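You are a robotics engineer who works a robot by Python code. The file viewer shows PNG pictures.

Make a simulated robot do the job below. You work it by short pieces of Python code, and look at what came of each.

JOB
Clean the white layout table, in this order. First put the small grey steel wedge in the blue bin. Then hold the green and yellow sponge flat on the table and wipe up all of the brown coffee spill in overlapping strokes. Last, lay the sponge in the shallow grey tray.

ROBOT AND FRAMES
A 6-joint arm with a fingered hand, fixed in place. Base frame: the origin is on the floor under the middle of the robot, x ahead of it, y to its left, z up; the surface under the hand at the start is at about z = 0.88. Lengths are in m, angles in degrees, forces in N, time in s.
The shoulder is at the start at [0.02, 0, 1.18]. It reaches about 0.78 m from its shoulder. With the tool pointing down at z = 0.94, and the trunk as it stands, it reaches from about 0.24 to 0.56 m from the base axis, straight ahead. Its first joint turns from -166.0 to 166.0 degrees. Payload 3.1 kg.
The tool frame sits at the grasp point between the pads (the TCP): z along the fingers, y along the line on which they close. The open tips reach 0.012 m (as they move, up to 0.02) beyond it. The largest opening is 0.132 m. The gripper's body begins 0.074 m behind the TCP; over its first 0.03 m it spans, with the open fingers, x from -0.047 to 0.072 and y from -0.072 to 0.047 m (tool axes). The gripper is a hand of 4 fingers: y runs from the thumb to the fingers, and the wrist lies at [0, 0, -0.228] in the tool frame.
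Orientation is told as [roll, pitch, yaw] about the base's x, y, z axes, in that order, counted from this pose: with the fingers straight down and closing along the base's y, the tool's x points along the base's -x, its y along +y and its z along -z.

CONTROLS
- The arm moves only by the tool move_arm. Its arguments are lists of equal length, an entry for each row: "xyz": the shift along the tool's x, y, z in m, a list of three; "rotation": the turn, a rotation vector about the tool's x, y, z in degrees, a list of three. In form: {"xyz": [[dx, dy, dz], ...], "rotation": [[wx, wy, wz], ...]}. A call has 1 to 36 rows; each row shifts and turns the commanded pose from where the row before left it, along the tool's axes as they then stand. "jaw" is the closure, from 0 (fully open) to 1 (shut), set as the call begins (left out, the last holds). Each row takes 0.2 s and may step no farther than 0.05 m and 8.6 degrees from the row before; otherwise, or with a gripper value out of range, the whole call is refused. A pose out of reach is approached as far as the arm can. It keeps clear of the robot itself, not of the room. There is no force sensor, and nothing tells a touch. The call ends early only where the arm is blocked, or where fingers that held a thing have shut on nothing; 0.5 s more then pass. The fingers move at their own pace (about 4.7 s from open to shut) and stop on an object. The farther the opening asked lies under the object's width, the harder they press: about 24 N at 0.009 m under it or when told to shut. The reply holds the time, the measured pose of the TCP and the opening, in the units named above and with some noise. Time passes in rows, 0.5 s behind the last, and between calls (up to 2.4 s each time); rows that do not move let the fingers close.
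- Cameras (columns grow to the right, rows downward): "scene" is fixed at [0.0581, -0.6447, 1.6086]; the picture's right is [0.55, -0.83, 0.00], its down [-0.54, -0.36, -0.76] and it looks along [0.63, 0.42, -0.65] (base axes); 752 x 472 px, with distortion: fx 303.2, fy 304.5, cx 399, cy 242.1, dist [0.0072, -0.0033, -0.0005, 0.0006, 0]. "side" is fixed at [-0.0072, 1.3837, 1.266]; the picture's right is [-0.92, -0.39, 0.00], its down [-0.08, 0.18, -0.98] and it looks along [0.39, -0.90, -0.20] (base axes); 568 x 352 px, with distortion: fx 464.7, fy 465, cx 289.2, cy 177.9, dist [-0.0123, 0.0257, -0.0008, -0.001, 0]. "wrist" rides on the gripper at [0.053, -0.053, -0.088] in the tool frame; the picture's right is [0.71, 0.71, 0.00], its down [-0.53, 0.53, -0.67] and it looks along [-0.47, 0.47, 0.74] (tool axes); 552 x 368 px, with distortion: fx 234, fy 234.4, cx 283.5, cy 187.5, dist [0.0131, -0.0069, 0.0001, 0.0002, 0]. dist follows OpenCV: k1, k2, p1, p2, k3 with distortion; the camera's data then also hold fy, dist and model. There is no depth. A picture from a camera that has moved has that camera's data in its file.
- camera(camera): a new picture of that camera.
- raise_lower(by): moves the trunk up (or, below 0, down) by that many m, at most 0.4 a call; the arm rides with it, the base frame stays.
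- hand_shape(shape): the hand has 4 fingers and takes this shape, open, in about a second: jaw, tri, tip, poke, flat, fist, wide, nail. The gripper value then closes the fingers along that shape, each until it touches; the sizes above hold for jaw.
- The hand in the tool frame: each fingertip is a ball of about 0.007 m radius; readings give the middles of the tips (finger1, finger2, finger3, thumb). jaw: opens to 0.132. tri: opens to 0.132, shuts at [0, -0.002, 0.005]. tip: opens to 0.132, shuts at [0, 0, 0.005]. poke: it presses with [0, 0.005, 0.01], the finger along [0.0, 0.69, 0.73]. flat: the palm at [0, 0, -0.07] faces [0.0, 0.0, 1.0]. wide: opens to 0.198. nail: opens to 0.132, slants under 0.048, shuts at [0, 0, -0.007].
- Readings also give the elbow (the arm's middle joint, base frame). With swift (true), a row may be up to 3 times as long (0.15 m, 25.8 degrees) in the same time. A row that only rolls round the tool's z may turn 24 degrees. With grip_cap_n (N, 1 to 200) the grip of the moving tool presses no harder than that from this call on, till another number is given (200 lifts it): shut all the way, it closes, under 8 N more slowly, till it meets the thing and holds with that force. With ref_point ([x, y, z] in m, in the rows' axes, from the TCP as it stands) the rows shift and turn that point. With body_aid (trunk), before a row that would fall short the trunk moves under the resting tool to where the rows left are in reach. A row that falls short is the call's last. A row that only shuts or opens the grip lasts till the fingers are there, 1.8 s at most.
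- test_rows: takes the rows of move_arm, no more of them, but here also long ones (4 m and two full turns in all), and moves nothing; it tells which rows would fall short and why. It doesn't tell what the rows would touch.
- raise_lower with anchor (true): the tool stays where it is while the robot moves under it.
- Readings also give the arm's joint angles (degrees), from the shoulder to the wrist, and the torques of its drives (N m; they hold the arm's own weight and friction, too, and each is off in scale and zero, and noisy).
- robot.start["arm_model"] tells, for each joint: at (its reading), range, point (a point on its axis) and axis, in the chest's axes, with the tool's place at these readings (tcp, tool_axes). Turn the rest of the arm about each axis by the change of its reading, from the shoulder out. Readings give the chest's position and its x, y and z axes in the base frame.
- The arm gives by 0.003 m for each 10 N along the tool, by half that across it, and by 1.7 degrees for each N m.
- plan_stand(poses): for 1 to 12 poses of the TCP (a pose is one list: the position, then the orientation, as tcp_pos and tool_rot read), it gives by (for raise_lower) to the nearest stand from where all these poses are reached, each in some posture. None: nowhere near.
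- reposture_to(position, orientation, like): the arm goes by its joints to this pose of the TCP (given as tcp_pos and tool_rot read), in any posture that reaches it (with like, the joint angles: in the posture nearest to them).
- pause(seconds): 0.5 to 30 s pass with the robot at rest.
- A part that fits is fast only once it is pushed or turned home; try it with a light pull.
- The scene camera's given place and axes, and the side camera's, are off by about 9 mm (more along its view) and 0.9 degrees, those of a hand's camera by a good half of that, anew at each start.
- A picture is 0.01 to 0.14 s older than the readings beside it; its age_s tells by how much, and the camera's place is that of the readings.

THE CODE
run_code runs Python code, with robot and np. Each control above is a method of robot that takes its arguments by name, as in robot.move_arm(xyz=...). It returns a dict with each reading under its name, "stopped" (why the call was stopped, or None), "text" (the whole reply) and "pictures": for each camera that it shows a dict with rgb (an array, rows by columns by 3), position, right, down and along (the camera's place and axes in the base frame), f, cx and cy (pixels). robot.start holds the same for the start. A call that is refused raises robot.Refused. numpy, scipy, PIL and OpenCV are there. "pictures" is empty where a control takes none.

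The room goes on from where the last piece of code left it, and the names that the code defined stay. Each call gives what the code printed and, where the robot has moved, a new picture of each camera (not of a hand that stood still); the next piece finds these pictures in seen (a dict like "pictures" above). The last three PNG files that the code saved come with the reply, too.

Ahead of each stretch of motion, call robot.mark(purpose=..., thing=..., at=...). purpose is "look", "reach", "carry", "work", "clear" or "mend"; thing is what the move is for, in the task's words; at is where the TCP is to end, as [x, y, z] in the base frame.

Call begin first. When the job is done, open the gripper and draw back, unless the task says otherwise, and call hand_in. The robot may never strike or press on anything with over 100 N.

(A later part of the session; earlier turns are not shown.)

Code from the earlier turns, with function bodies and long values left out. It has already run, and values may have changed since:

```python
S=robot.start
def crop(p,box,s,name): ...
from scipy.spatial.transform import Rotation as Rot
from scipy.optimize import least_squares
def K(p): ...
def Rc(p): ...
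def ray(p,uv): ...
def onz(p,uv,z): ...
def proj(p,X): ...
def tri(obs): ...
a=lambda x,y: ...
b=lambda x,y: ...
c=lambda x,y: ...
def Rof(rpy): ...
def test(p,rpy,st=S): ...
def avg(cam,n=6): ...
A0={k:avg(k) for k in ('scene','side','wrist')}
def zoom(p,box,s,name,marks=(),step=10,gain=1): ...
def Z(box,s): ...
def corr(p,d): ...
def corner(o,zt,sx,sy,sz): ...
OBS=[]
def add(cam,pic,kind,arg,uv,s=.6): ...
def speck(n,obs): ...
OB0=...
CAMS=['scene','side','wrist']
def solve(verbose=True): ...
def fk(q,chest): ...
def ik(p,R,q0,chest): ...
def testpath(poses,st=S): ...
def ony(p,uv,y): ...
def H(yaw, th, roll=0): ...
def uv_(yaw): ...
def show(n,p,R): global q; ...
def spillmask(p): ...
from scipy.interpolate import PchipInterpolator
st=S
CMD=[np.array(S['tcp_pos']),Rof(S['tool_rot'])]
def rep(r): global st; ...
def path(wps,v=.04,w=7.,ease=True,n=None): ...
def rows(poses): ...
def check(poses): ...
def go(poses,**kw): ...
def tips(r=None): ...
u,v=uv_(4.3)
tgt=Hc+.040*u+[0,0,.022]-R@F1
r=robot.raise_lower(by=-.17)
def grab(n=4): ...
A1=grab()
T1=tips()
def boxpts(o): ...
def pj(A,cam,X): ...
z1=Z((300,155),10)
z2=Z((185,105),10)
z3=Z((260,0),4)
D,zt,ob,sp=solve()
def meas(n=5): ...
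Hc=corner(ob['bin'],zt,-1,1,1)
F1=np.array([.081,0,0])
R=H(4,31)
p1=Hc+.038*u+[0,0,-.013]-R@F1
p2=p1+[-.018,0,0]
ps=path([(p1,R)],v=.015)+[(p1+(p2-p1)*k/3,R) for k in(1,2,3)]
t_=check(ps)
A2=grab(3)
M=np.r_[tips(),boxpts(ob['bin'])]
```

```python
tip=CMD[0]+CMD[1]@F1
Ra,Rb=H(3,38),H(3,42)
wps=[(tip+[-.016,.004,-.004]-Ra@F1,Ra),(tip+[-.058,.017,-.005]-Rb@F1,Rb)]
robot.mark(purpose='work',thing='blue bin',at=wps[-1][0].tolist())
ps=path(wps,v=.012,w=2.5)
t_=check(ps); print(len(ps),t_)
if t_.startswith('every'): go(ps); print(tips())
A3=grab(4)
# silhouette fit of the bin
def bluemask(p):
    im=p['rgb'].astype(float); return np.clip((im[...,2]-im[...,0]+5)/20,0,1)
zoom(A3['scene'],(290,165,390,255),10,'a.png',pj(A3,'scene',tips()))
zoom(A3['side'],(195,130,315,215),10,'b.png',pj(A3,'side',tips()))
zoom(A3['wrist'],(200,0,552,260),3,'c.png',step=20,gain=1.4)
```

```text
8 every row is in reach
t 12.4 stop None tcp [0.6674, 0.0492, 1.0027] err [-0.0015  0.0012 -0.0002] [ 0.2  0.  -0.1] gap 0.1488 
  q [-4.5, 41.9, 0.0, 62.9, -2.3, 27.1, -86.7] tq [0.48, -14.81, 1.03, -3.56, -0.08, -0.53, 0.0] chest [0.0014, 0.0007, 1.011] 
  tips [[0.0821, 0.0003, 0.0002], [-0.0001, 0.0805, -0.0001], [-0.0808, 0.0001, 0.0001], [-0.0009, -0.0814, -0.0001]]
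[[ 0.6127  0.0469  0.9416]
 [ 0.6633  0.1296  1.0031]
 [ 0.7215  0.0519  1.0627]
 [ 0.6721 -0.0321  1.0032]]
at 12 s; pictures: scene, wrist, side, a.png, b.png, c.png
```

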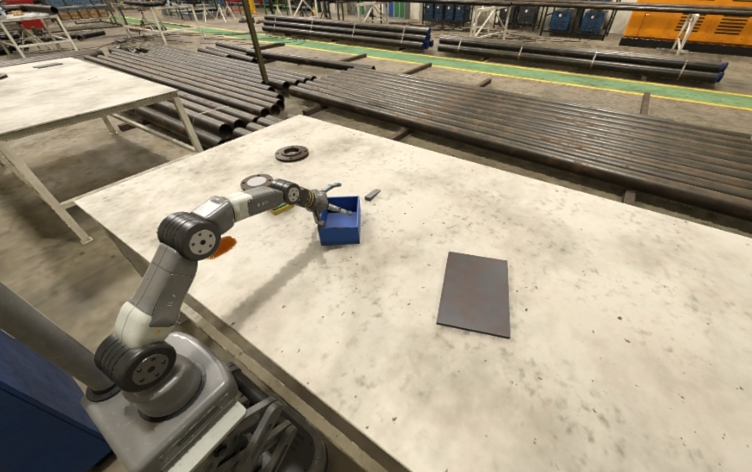

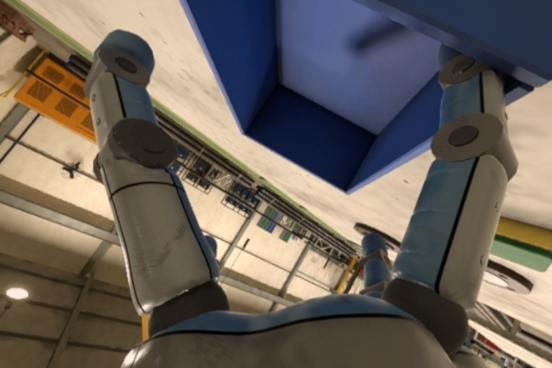

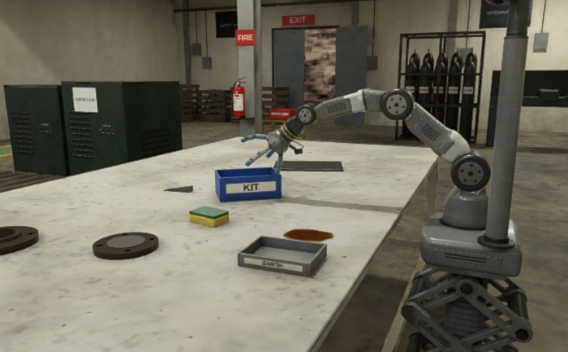

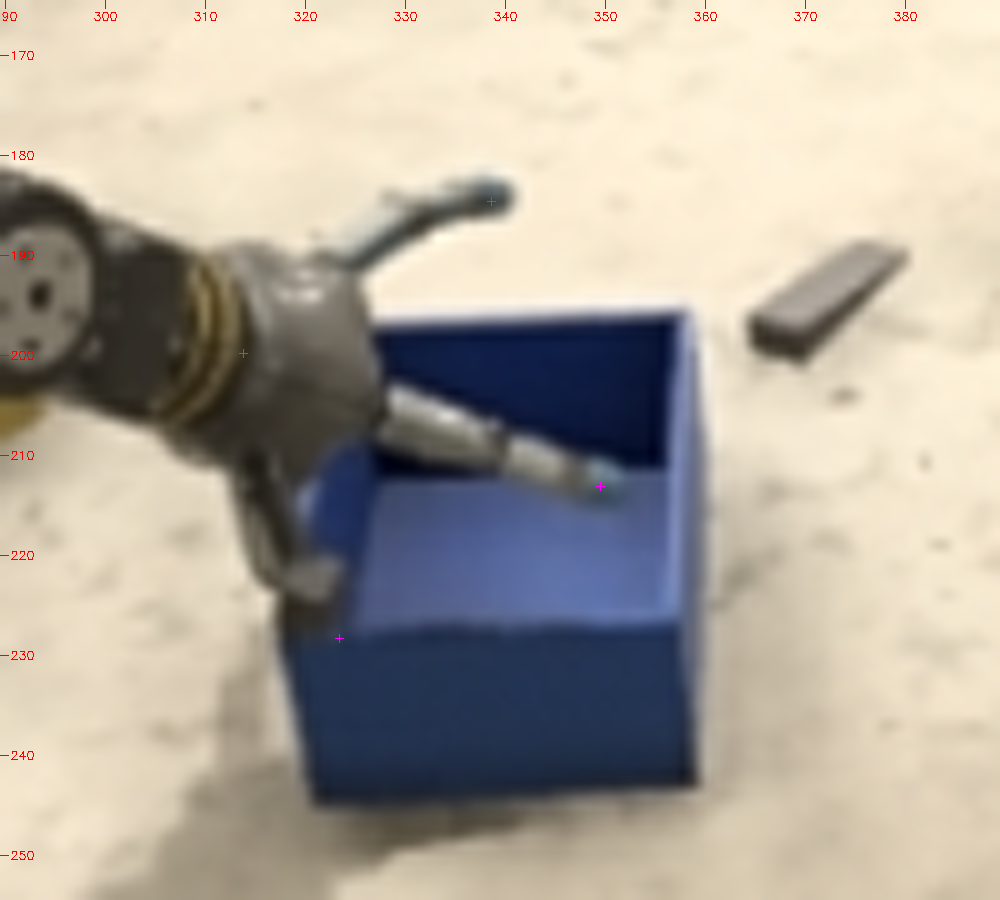

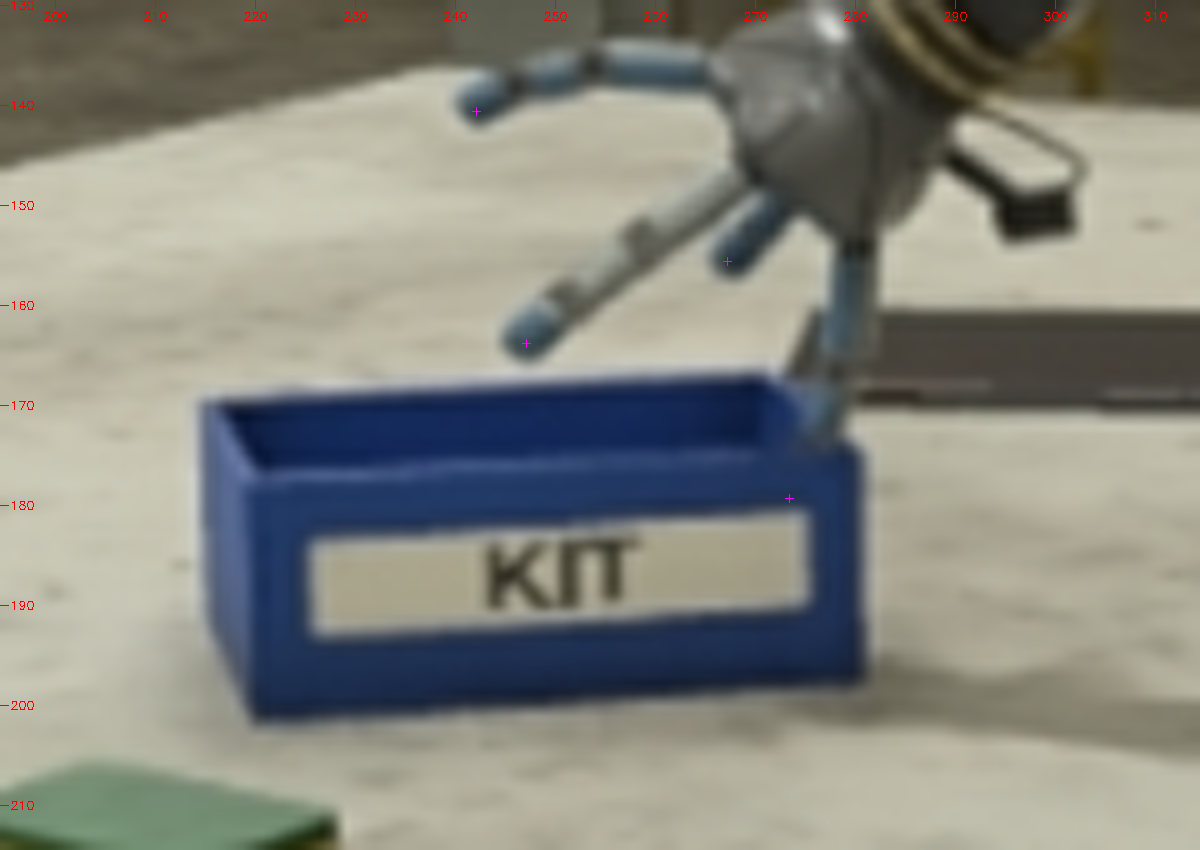

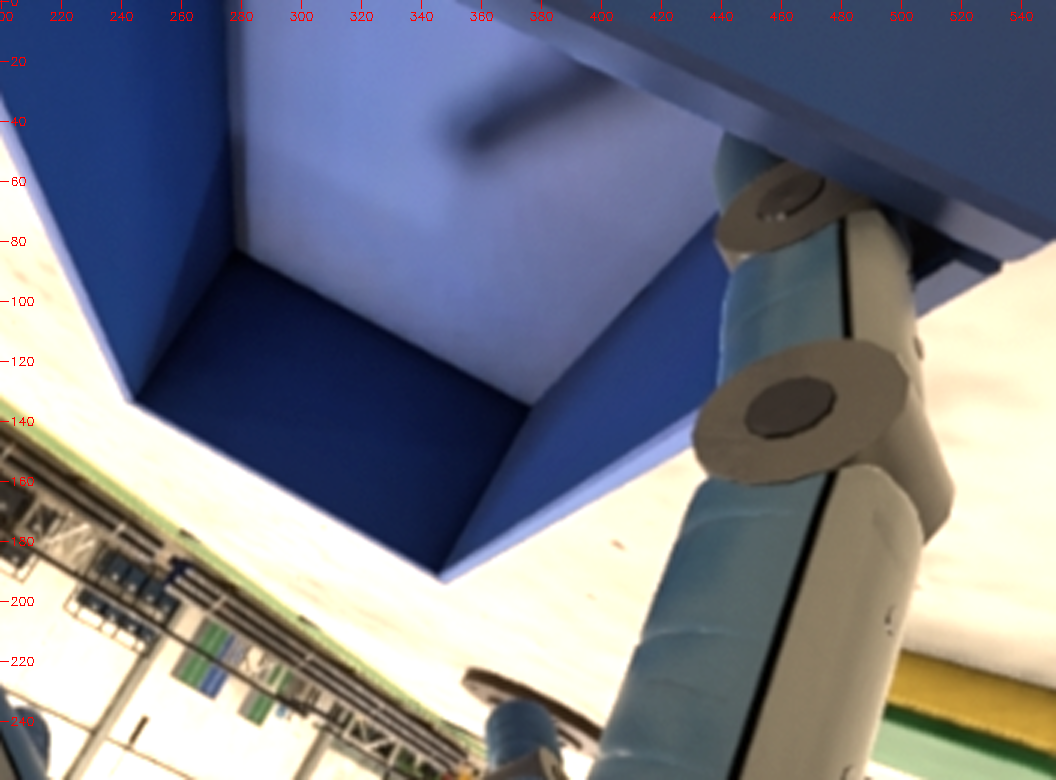

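```python
def fitobj(o,obs,tilt=False):
    def cn(x,arg):
        L,W,Hh=o[3:]; loc=np.array([arg[0]*L/2,arg[1]*W/2,arg[2]*Hh])
        e=[x[5],x[4],x[2]] if tilt else [0,0,x[2]]
        return Rot.from_euler('xyz',e).apply(loc)+[x[0],x[1],zt+(x[3] if tilt else 0)]
    def f(x): return np.concatenate([(pj(A,cam,cn(x,arg))[0]-uv)/(2 if cam=='wrist' else .6) for A,cam,arg,uv in obs])
    s=least_squares(f,np.r_[o[:3],[0,0,0] if tilt else []],loss='soft_l1',x_scale=.01)
    print('fit',s.x[:2],'yaw',np.degrees(s.x[2]).round(1),(s.x[3].round(4),np.degrees(s.x[4:])) if tilt else '','res',s.fun.round(1))
    return np.r_[s.x[:3],o[3:]]
z1=Z((290,165),10);z2=Z((195,130),10);z3=Z((200,0),3)
B=fitobj(ob['bin'],[(A3,'scene',(1,-1,1),z1(693,309)),(A3,'scene',(-1,-1,1),z1(681,624)),(A3,'scene',(-1,-1,0),z1(701,788)),(A3,'scene',(-1,1,0),z1(312,807)),
 (A3,'side',(1,-1,1),z2(198,402)),(A3,'side',(1,1,1),z2(247,479)),(A3,'side',(1,1,0),z2(253,725)),(A3,'side',(-1,1,0),z2(866,683)),(A3,'side',(-1,1,1),z2(863,448)),(A3,'side',(-1,-1,1),z2(768,372)),
 (A3,'wrist',(1,-1,1),z3(128,403)),(A3,'wrist',(1,1,1),z3(444,586))])
WG=fitobj(ob['wedge'],[(A3,'scene',(1,1,0),z1(858,239)),(A3,'scene',(1,-1,0),z1(910,252)),(A3,'scene',(-1,-1,0),z1(802,365)),(A3,'scene',(-1,1,0),z1(750,349)),(A3,'scene',(-1,1,1),z1(748,318))]+[(A0,'side',o[3],o[4]) for o in OBS if o[0]=='side' and o[2]=='wedge'])
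yb=np.degrees(B[2]); u,v=uv_(yb); Rg=H(yb,45)
G=np.array([B[0],B[1],zt+.067])-u*(B[3]/2-.006); pg=G-Rg@[0,0,.003]
pre=pg-.035*Rg[:,2]
tip=CMD[0]+CMD[1]@F1; tpre=pre+Rg@F1; print(pg,tip,tpre)
Ra,Rb=H(6,43),H(yb-8,45)
wps=[(tip+[-.002,-.001,.036]-Ra@F1,Ra),(np.r_[tpre[:2]+[0,.01],.975]-Rb@F1,Rb),(pre,Rg)]
ps=path(wps,v=.025,w=5)
for p_,R_ in ps:
    T=p_+np.array([[.081,0,0],[0,.081,0],[0,-.081,0]])@R_.T-[B[0],B[1],zt]
    print(np.c_[T@u+B[3]/2,T@v,T[:,2]].round(3).tolist())
t_=check(ps+[(pg,Rg)]); print(len(ps),t_)
```

```text
fit [0.7067 0.0523] yaw 37.9  res [-0.2 -0.3 -0.4 -1.1 -0.5 -0.2  0.9 -0.1  0.1 -0.7 -0.4  0.4  0.1 -0.1  0.2 -0.3  0.4 -0.4  0.5 -0.7 -0.6  0.1 -0.   0.5]
fit [0.9575 0.0938] yaw 9.1  res [ 0.5  0.3 -0.4  0.  -0.3  0.2  0.3  0.8  0.1 -0.2 -0.2  0.5 -0.4 -0.1  0.3 -0.7 -0.   0.5]
[ 0.6313 -0.0063  0.9516] [0.6148 0.0451 0.9427] [ 0.5666 -0.0567  0.9191]
[[0.022, 0.051, 0.076], [0.113, 0.088, 0.136], [0.022, -0.046, 0.136]]
[[0.02, 0.051, 0.096], [0.11, 0.091, 0.155], [0.024, -0.047, 0.156]]
[[0.009, 0.046, 0.096], [0.096, 0.092, 0.155], [0.022, -0.052, 0.155]]
[[-0.012, 0.036, 0.096], [0.071, 0.09, 0.155], [0.009, -0.06, 0.155]]
[[-0.036, 0.026, 0.096], [0.042, 0.086, 0.153], [-0.007, -0.069, 0.154]]
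[[-0.058, 0.016, 0.094], [0.015, 0.082, 0.152], [-0.022, -0.076, 0.152]]
[[-0.071, 0.008, 0.093], [-0.003, 0.08, 0.15], [-0.027, -0.08, 0.15]]
[[-0.075, 0.005, 0.08], [-0.011, 0.081, 0.138], [-0.025, -0.081, 0.138]]
[[-0.078, 0.002, 0.052], [-0.018, 0.081, 0.109], [-0.023, -0.081, 0.109]]
[[-0.078, 0.0, 0.037], [-0.021, 0.081, 0.094], [-0.021, -0.081, 0.094]]
10 every row is in reach
at 12 s; pictures: scene, wrist, side
```

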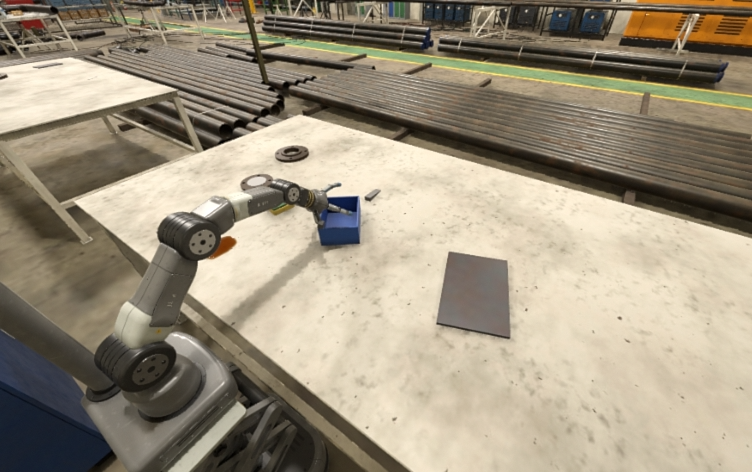

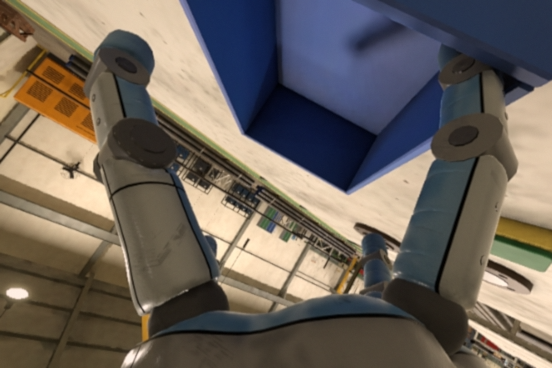

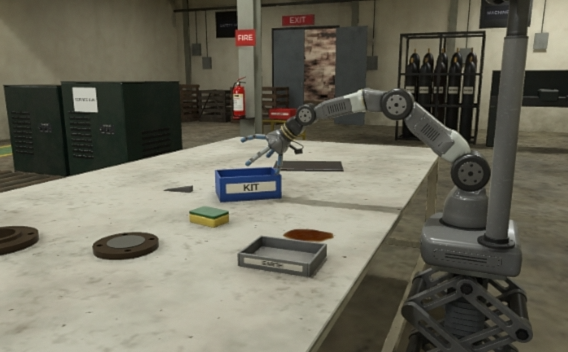

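```python
robot.mark(purpose='reach',thing='blue bin',at=pg.tolist())
go(ps); print(tips())
def views(extra=(),sb=(285,165,395,265),db=(155,130,315,215),n=4):
    A=grab(n);M=np.r_[tips(),np.array(extra).reshape(-1,3)]
    zoom(A['scene'],sb,10,'a.png',pj(A,'scene',M))
    zoom(A['side'],db,8,'b.png',pj(A,'side',M))
    zoom(A['wrist'],(0,0,552,368),2,'c.png',pj(A,'wrist',M),step=40,gain=1.2)
    return A
A4=views(boxpts(B))
```

```text
t 14.8 stop None tcp [0.6108, -0.0222, 0.9776] err [-0.001  -0.0007  0.0012] [ 0.1  0.2 -0. ] gap 0.1489 
  q [14.7, 42.7, 0.0, 65.0, 46.0, 51.3, -165.4] tq [0.46, -15.34, 1.07, -3.78, 0.43, -0.46, 0.01] chest [0.0013, 0.0003, 1.011] 
  tips [[0.0818, 0.0002, 0.0002], [-0.0001, 0.0805, -0.0001], [-0.0808, 0.0001, 0.0001], [-0.0009, -0.0814, -0.0001]]
[[ 0.5649 -0.0574  0.9197]
 [ 0.5614  0.0414  0.9779]
 [ 0.6561  0.0129  1.0346]
 [ 0.6612 -0.0861  0.9781]]
at 15 s; pictures: scene, wrist, side, a.png, b.png, c.png
```

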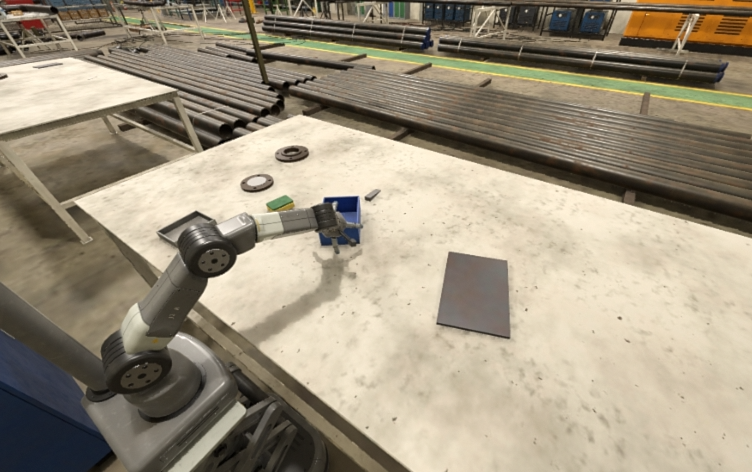

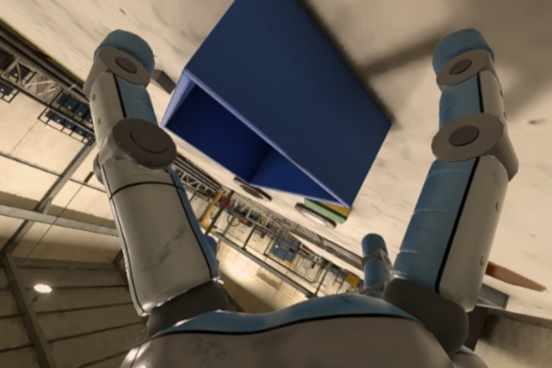

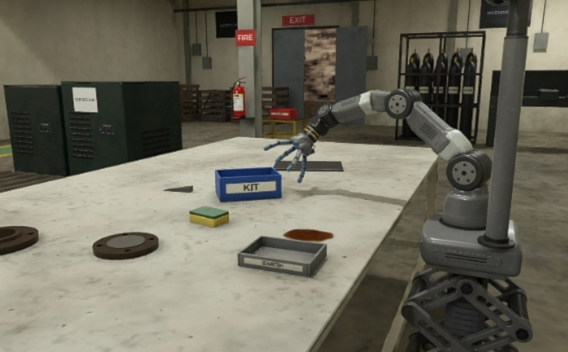

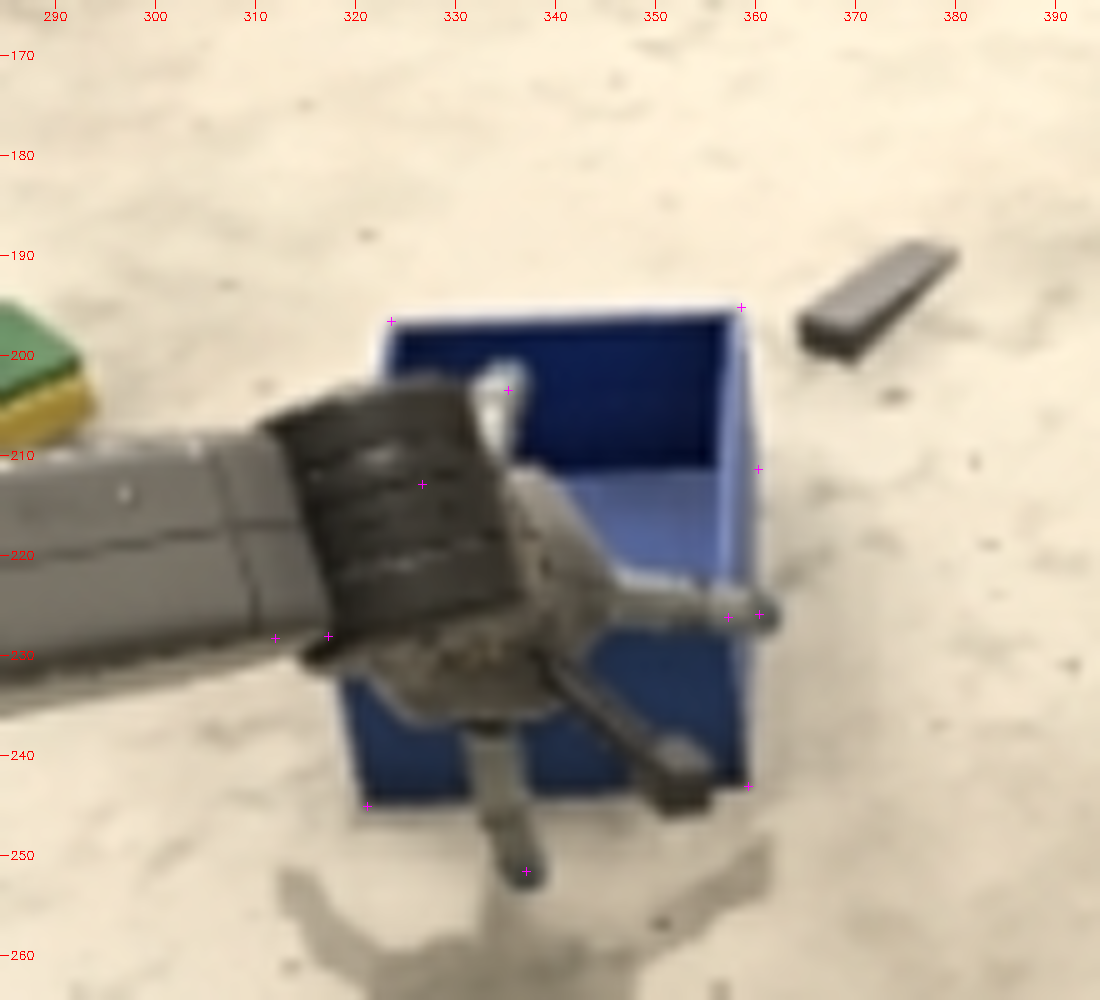

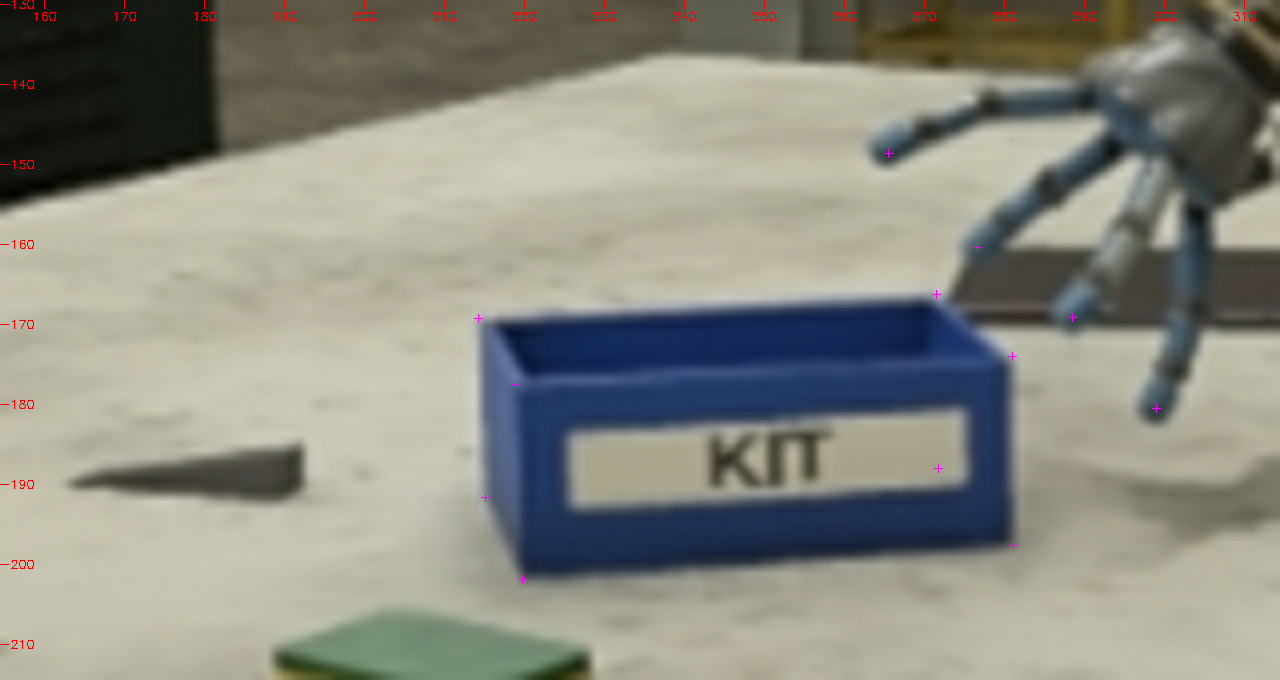

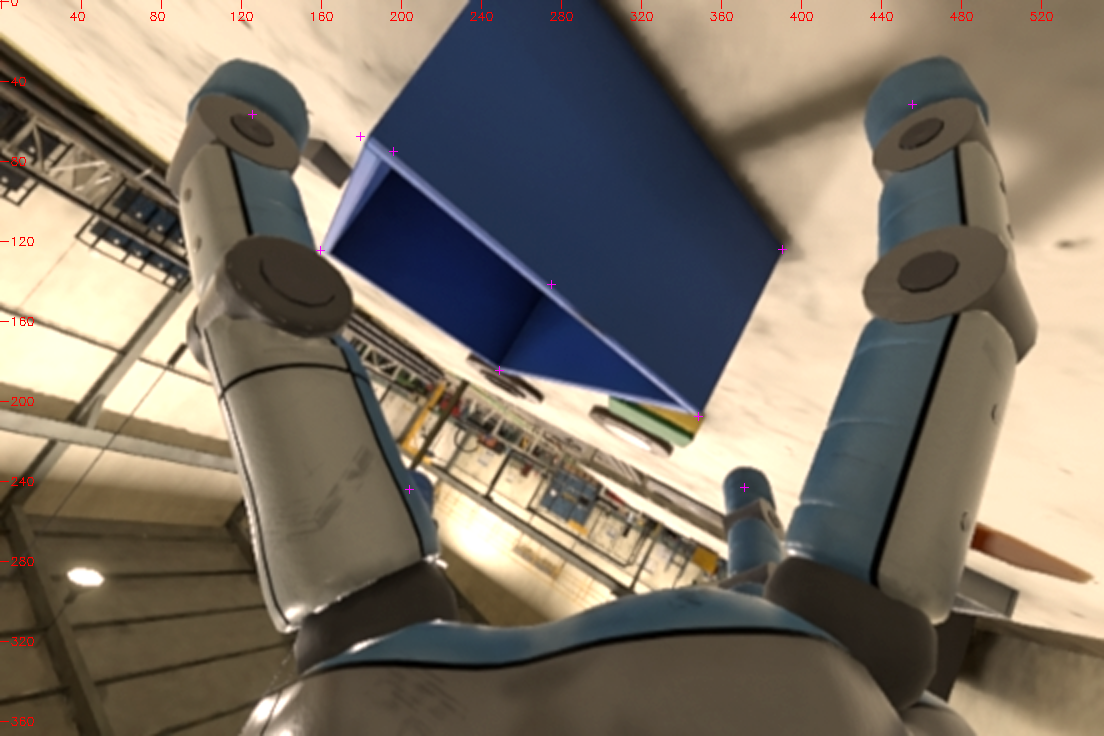

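```python
pg2=pg+.002*u+.001*v+[0,0,-.001]
go(path([(pg2,Rg)],v=.012)); print(tips())
go([(pg2,Rg)]*3,jaw=.365); print(tips())
A5=views(boxpts(B))
```

```text
t 16.2 stop None tcp [0.6334, -0.0048, 0.951] err [ 0.0011 -0.0005  0.0004] [0.1 0.3 0. ] gap 0.1489 
  q [12.1, 48.6, 0.0, 59.8, 45.6, 49.1, -163.7] tq [0.5, -15.55, 1.04, -4.19, 0.67, -0.51, -0.12] chest [0.0013, 0.0004, 1.011] 
  tips [[0.0818, 0.0002, 0.0002], [-0.0001, 0.0805, -0.0001], [-0.0808, 0.0001, 0.0001], [-0.0009, -0.0814, -0.0001]]
[[ 0.5874 -0.04    0.8932]
 [ 0.584   0.0587  0.9515]
 [ 0.6788  0.0303  1.0079]
 [ 0.6838 -0.0687  0.9513]]
t 17.7 stop None tcp [0.6335, -0.0049, 0.9509] err [ 0.0012 -0.0006  0.0003] [ 0.   0.3 -0.1] gap 0.1086 
  q [12.1, 48.6, 0.0, 59.9, 45.6, 49.0, -163.7] tq [1.03, -15.66, 1.1, -4.23, 0.58, -0.32, -0.1] chest [0.0014, 0.0004, 1.0109] 
  tips [[0.0586, -0.0006, 0.0071], [-0.0001, 0.059, 0.0063], [-0.0587, 0.0005, 0.0064], [-0.0001, -0.0637, 0.0075]]
[[ 0.6049 -0.0277  0.9046]
 [ 0.6009  0.0445  0.9467]
 [ 0.6697  0.0237  0.9877]
 [ 0.6768 -0.0519  0.9454]]
at 18 s; pictures: scene, wrist, side, a.png, b.png, c.png
```

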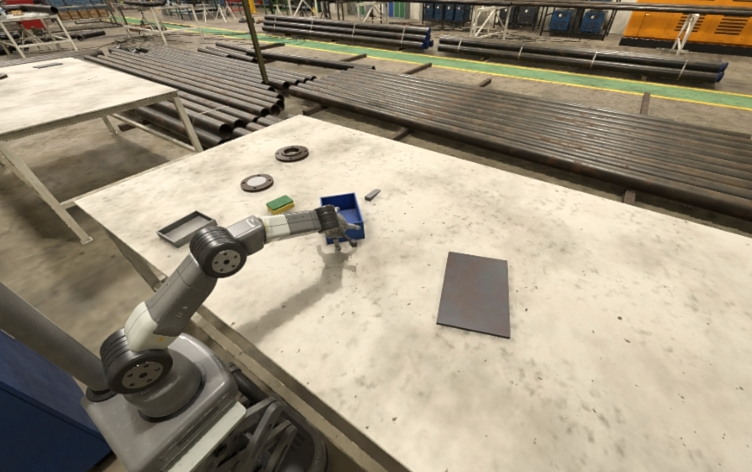

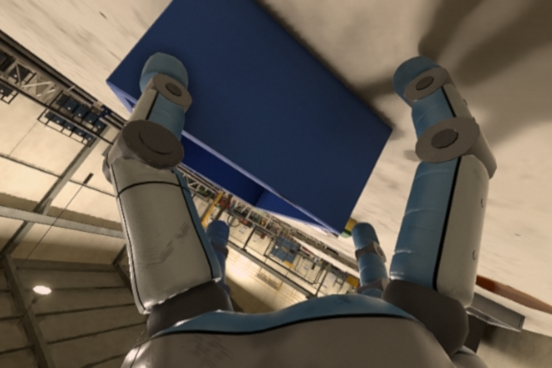

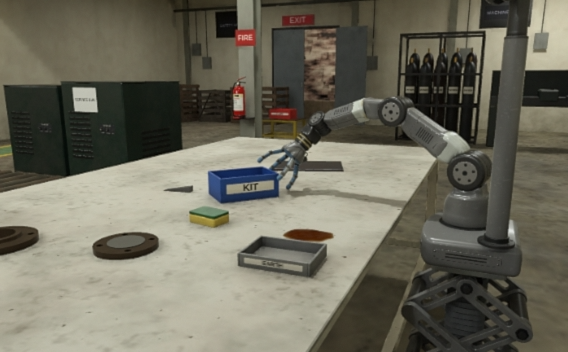

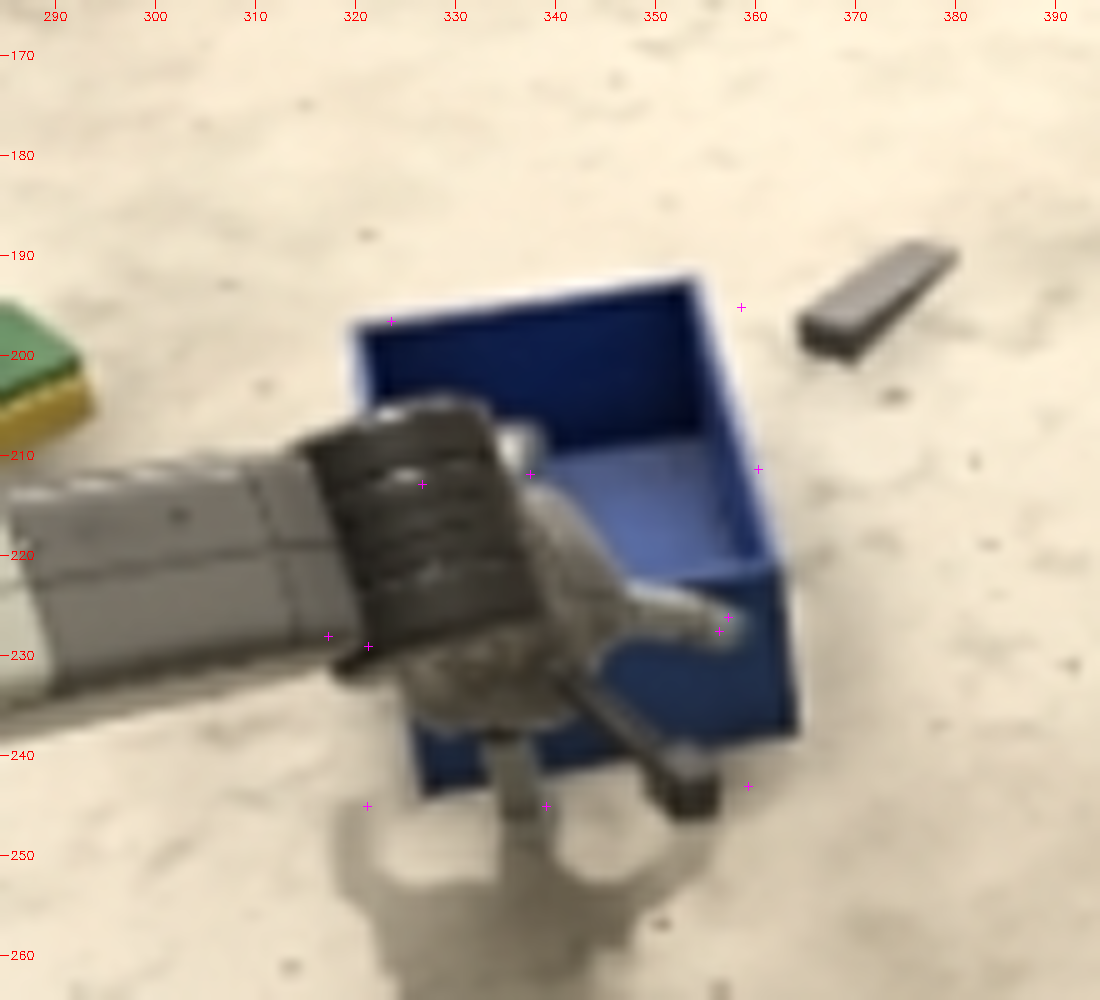

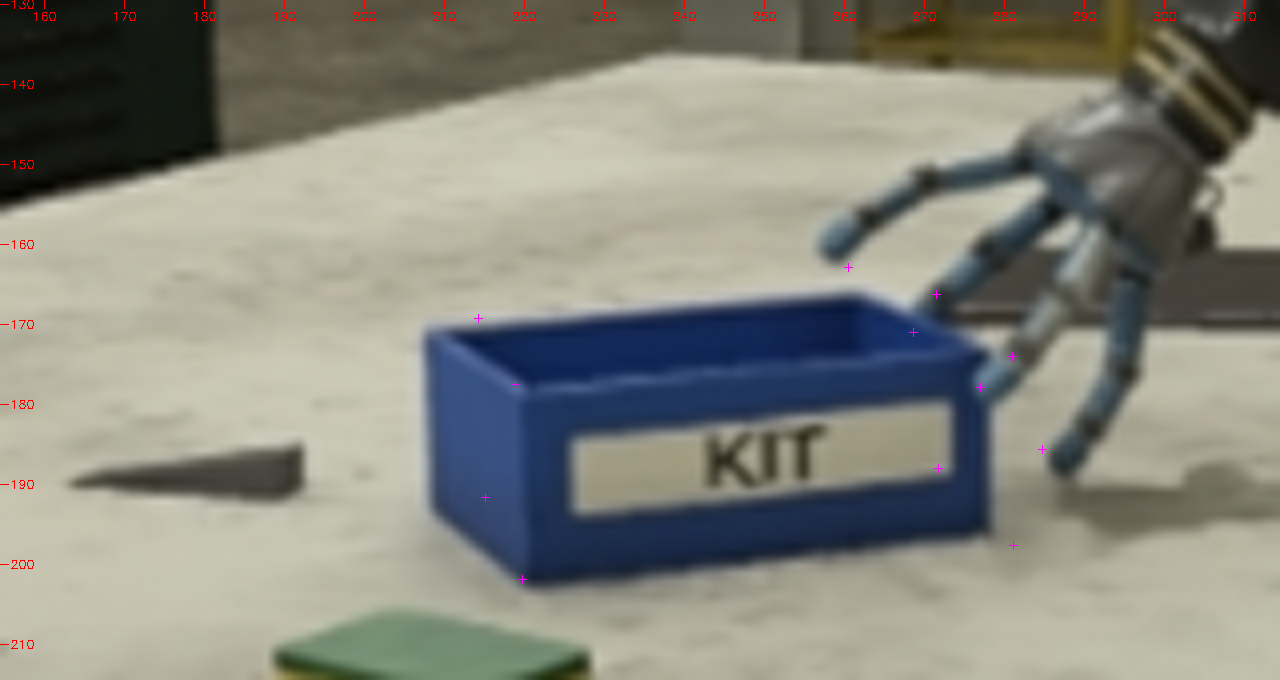

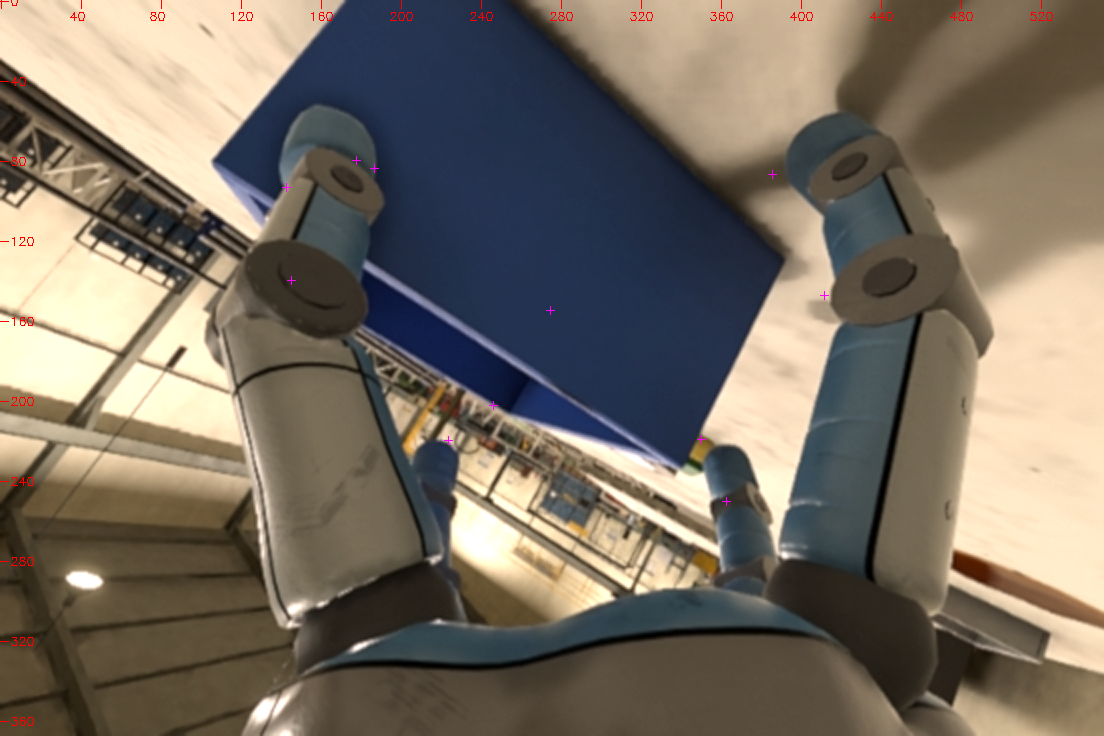

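```python
z1=Z((285,165),10);z2=Z((155,130),8);z3=Z((0,0),2)
o4=[(A4,'scene',(1,-1,1),z1(743,309)),(A4,'scene',(1,1,1),z1(388,321)),(A4,'scene',(-1,-1,0),z1(750,788)),(A4,'scene',(-1,1,0),z1(363,807)),
 (A4,'side',(1,-1,1),z2(479,322)),(A4,'side',(1,1,1),z2(518,383)),(A4,'side',(1,1,0),z2(523,580)),(A4,'side',(-1,1,0),z2(1013,546)),(A4,'side',(-1,1,1),z2(1011,358)),(A4,'side',(-1,-1,1),z2(935,297)),
 (A4,'wrist',(-1,-1,1),z3(369,137)),(A4,'wrist',(-1,1,1),z3(703,417)),(A4,'wrist',(-1,1,0),z3(784,246)),(A4,'wrist',(1,1,1),z3(499,371)),(A4,'wrist',(1,-1,1),z3(324,252))]
o5=[(A5,'scene',(1,-1,1),z1(701,271)),(A5,'scene',(1,1,1),z1(347,324)),(A5,'scene',(-1,-1,0),z1(802,736)),(A5,'scene',(-1,-1,1),z1(785,565)),(A5,'scene',(-1,1,0),z1(421,799)),
 (A5,'side',(1,-1,1),z2(423,330)),(A5,'side',(1,1,1),z2(521,390)),(A5,'side',(1,1,0),z2(526,587)),(A5,'side',(-1,1,0),z2(992,533)),(A5,'side',(-1,-1,1),z2(860,291)),(A5,'side',(1,-1,0),z2(431,510)),
 (A5,'wrist',(-1,-1,1),z3(212,160)),(A5,'wrist',(-1,1,1),z3(679,474)),(A5,'wrist',(-1,1,0),z3(785,259))]
OB0['b4']=list(B);OB0['b5']=list(B+[0,0,.17,0,0,0])
for n,oo in(('b4',o4),('b5',o5)):
    for A,cam,arg,uv in oo: add(cam,A[cam],n,arg,uv,1.2 if cam=='wrist' else .6)
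D,zt,ob,sp=solve()
zoom(A4['side'],(255,130,315,190),16,'a.png',gain=1.3)
zoom(A5['side'],(250,135,310,195),16,'b.png',gain=1.3)
```

```text
scene [-0.0042 -0.0048 -0.0024] [-0.456   0.0964  0.0953]
side [ 0.0039 -0.0017 -0.0017] [-0.8422  0.1859  0.1612]
wrist [-0.0045  0.0027 -0.0052] [0.1222 0.3583 0.3424]
zt 0.8819350544151692 0.000891758543653132
bin [0.7697 0.0559 0.8564 0.1989 0.1378 0.0785] 49.0705141354039 +- [0.0012 0.0013 0.0064 0.0015 0.0014 0.0008]
tray [0.3679 0.5263 0.0394 0.1564 0.1181 0.0272] 2.258428830181028 +- [0.001  0.0016 0.0064 0.001  0.0015 0.0008]
sponge [ 0.664   0.354  -0.1795  0.0921  0.0613  0.0311] -10.286234885093128 +- [0.0012 0.0015 0.0153 0.0014 0.0017 0.0009]
wedge [0.9577 0.093  0.1592 0.1024 0.0239 0.0188] 9.119191384125662 +- [0.0019 0.0019 0.0281 0.0023 0.0031 0.002 ]
b4 [0.7059 0.0531 0.6633 0.1991 0.1373 0.0783] 38.00393203863372 +- [0.0009 0.0013 0.0056 0.0014 0.0014 0.0008]
b5 [0.7186 0.061  0.8412 0.1977 0.138  0.0787] 48.19499620364708 +- [0.001  0.0012 0.0078 0.0015 0.0014 0.0009]
rms 0.46051431590859454
wrist tray (-1, -1, 0) [-2.2977  0.7827]
wrist b5 (-1, 1, 1) [ 0.8851 -2.5228]
at 18 s; pictures: a.png, b.png
```

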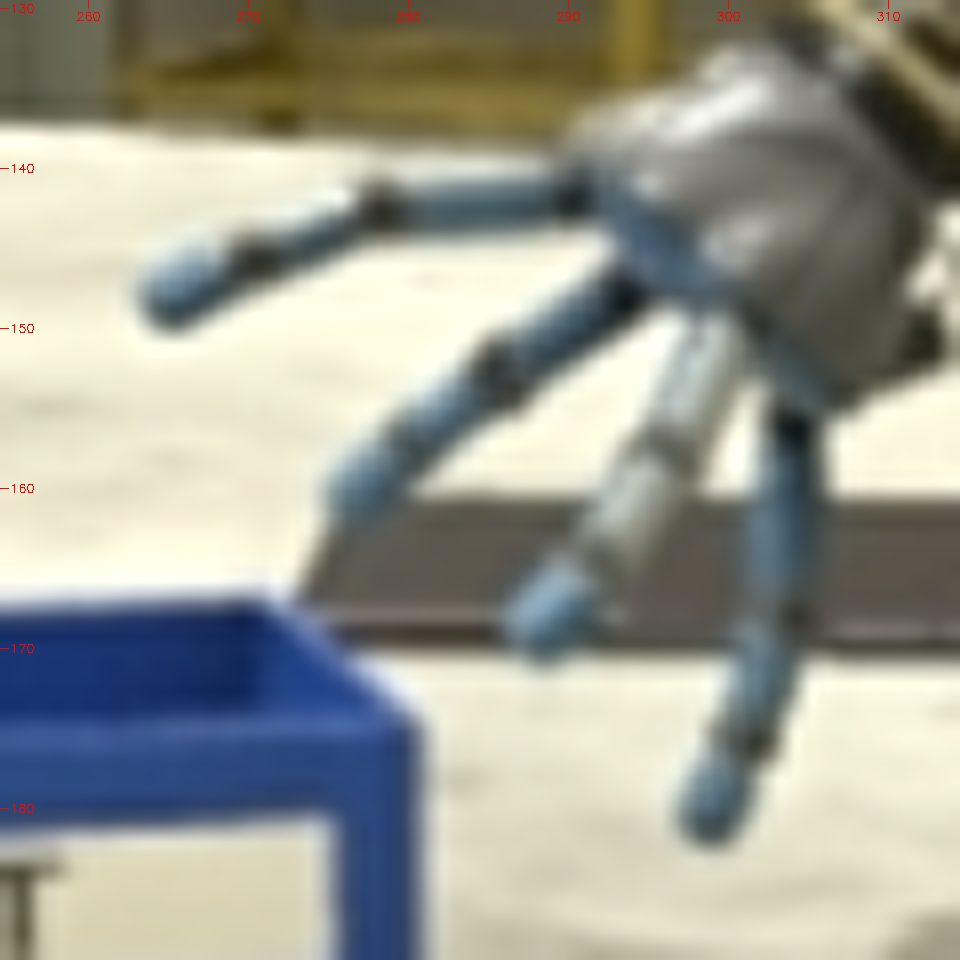

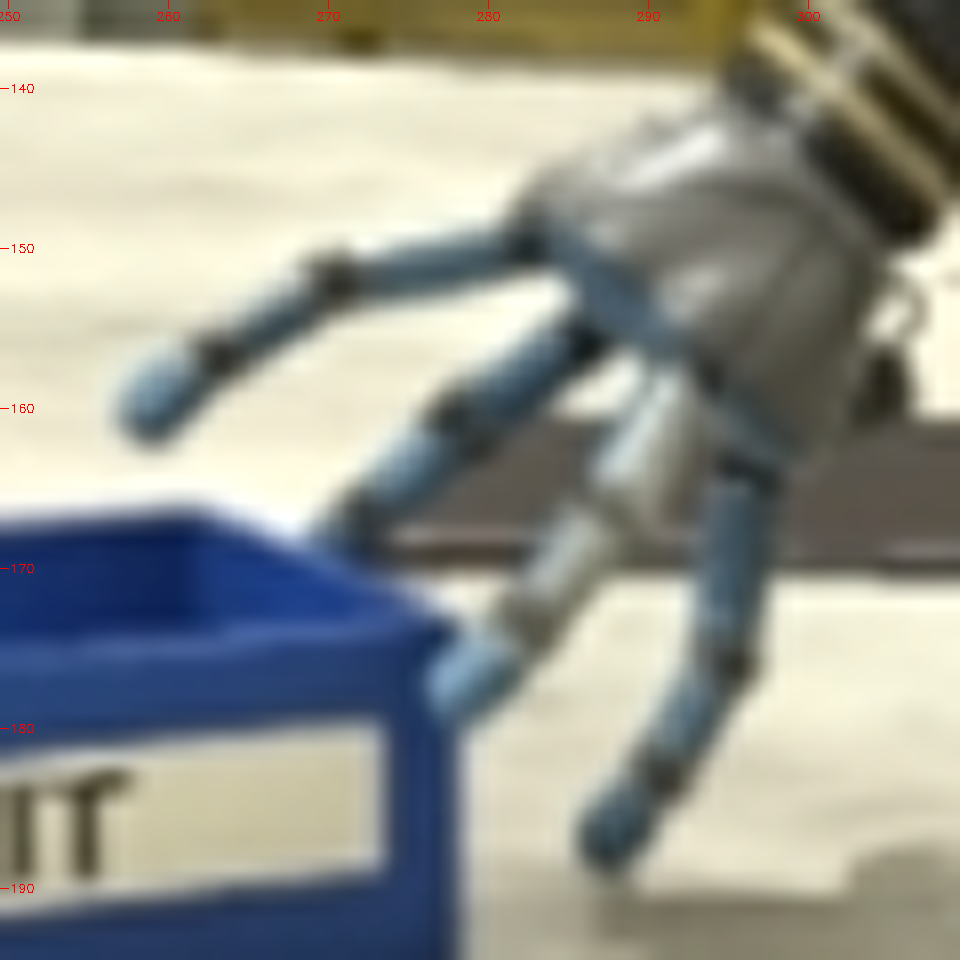

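```python
def toolplane(A,uv,p,R):
    o,d=ray(corr(A['side'],D['side']),uv); n=R[:,1]; X=o+d*((p-o)@n)/(d@n); return (R.T@(X-p))[[0,2]]
for A,p_,zz,L in((A4,np.array([.6108,-.0222,.9776]),Z((255,130),16),[[(572,195),(380,208),(255,258),(172,293)],[(795,428),(783,625),(745,740),(712,815)]]),(A5,np.array([.6335,-.0049,.9509]),Z((250,135),16),[[(528,240),(337,280),(220,357),(152,412)],[(745,472),(728,665),(663,775),(610,838)]])):
    for f_ in L:
        J=np.abs(np.array([toolplane(A,zz(*uv),p_,Rg) for uv in f_])*[1,0])+np.array([toolplane(A,zz(*uv),p_,Rg) for uv in f_])*[0,1]
        d=np.diff(J,axis=0); print(J.round(4).tolist(),np.linalg.norm(d,axis=1),np.degrees(np.arctan2(d[:,0],d[:,1])).round(0))
print(st['text'])
```

```text
[[0.0348, -0.0736], [0.0632, -0.0436], [0.0754, -0.0181], [0.0832, -0.001]] [0.0413 0.0283 0.0188] [43. 26. 25.]
[[0.0362, -0.0718], [0.0645, -0.04], [0.0759, -0.0167], [0.0821, -0.0003]] [0.0425 0.026  0.0176] [42. 26. 20.]
[[0.0346, -0.0759], [0.0588, -0.0422], [0.0658, -0.0139], [0.0684, 0.004]] [0.0415 0.0292 0.0181] [36. 14.  8.]
[[0.0353, -0.0727], [0.062, -0.0407], [0.0682, -0.0141], [0.0692, 0.0034]] [0.0418 0.0272 0.0175] [40. 13.  3.]
clock: 17.7
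tcp_pos: [0.6335, -0.0049, 0.9509]
tool_rot: [0.3, -44.8, 37.6]
finger_gap: 0.1086
shape: wide
fingertips: [[0.0586, -0.0006, 0.0071], [-0.0001, 0.059, 0.0063], [-0.0587, 0.0005, 0.0064], [-0.0001, -0.0637, 0.0075]]
joint angles: [12.1, 48.6, 0.0, 59.9, 45.6, 49.0, -163.7]
joint torques: [1.03, -15.66, 1.1, -4.23, 0.58, -0.32, -0.1]
elbow: [0.2426, -0.0496, 1.1683]
joints allow a turn about the tool's z of: [330.0, 0.0]
trunk travel left (down, up): [-0.135, 0.251]
chest position: [0.0014, 0.0004, 1.0109]
chest axes: [[1.0, 0.0001, -0.0016], [-0.0001, 1.0, -0.0006], [0.0016, 0.0006, 1.0]]
at 18 s; pictures: none, as the robot has not moved
```

```python
B=ob['b5'].copy(); B[3:]=[.1988,.1377,.0785]
Hc=corner(B,zt,-1,1,1); e=uv_(np.degrees(B[2])-45)[0]; F1=np.array([.087,0,-.004])
tip=CMD[0]+CMD[1]@F1
def tp(t,R): return (np.array(t)-R@F1,R)
wps=[tp([tip[0]-.004,tip[1]+.004,.965],H(34,43)),tp([.606,.0,.982],H(22,39)),tp(Hc+.039*e+[0,0,.02],H(12,37)),tp(Hc+.039*e+[0,0,-.016],H(12,40))]
ps=path(wps,v=.025,w=5)
keep=list(CMD); CMD[:]=ps[-1]
c_=Hc+.028*e+[0,0,-.018]; arc=[]
for k in range(10):
    c_=c_+.0098*uv_(122-4*k)[0]; arc.append(tp(c_-.028*e+.028*uv_(np.degrees(B[2])-45-3.6*(k+1))[0],H(12,min(45,41+k))))
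CMD[:]=keep
ps=ps+[tp(Hc+.029*e+[0,0,-.018],H(12,40.5))]+arc
t_=check(ps); print(len(ps),t_,c_)
robot.mark(purpose='mend',thing='blue bin',at=ps[-1][0].tolist())
if t_.startswith('every'): go(ps,jaw=.19); print(tips())
A6=views()
```

```text
22 every row is in reach [0.6058 0.1275 0.9424]
t 22.9 stop None tcp [0.6645, 0.124, 1.001] err [ 0.0002 -0.0001 -0.0001] [-0.2  0.1  0.1] gap 0.1591 
  q [-10.4, 46.2, 0.0, 53.6, 2.0, 35.2, -93.0] tq [-0.08, -15.11, 1.09, -4.28, 0.34, -0.86, 0.01] chest [0.0013, 0.0007, 1.011] 
  tips [[0.088, -0.0002, -0.0042], [0.0005, 0.0868, -0.0027], [-0.0873, 0.0002, -0.0036], [0.0, -0.0866, -0.0037]]
[[0.6007 0.1099 0.9419]
 [0.6441 0.2084 1.0022]
 [0.7224 0.1368 1.0652]
 [0.6801 0.0388 1.0039]]
at 23 s; pictures: scene, wrist, side, a.png, b.png, c.png
```

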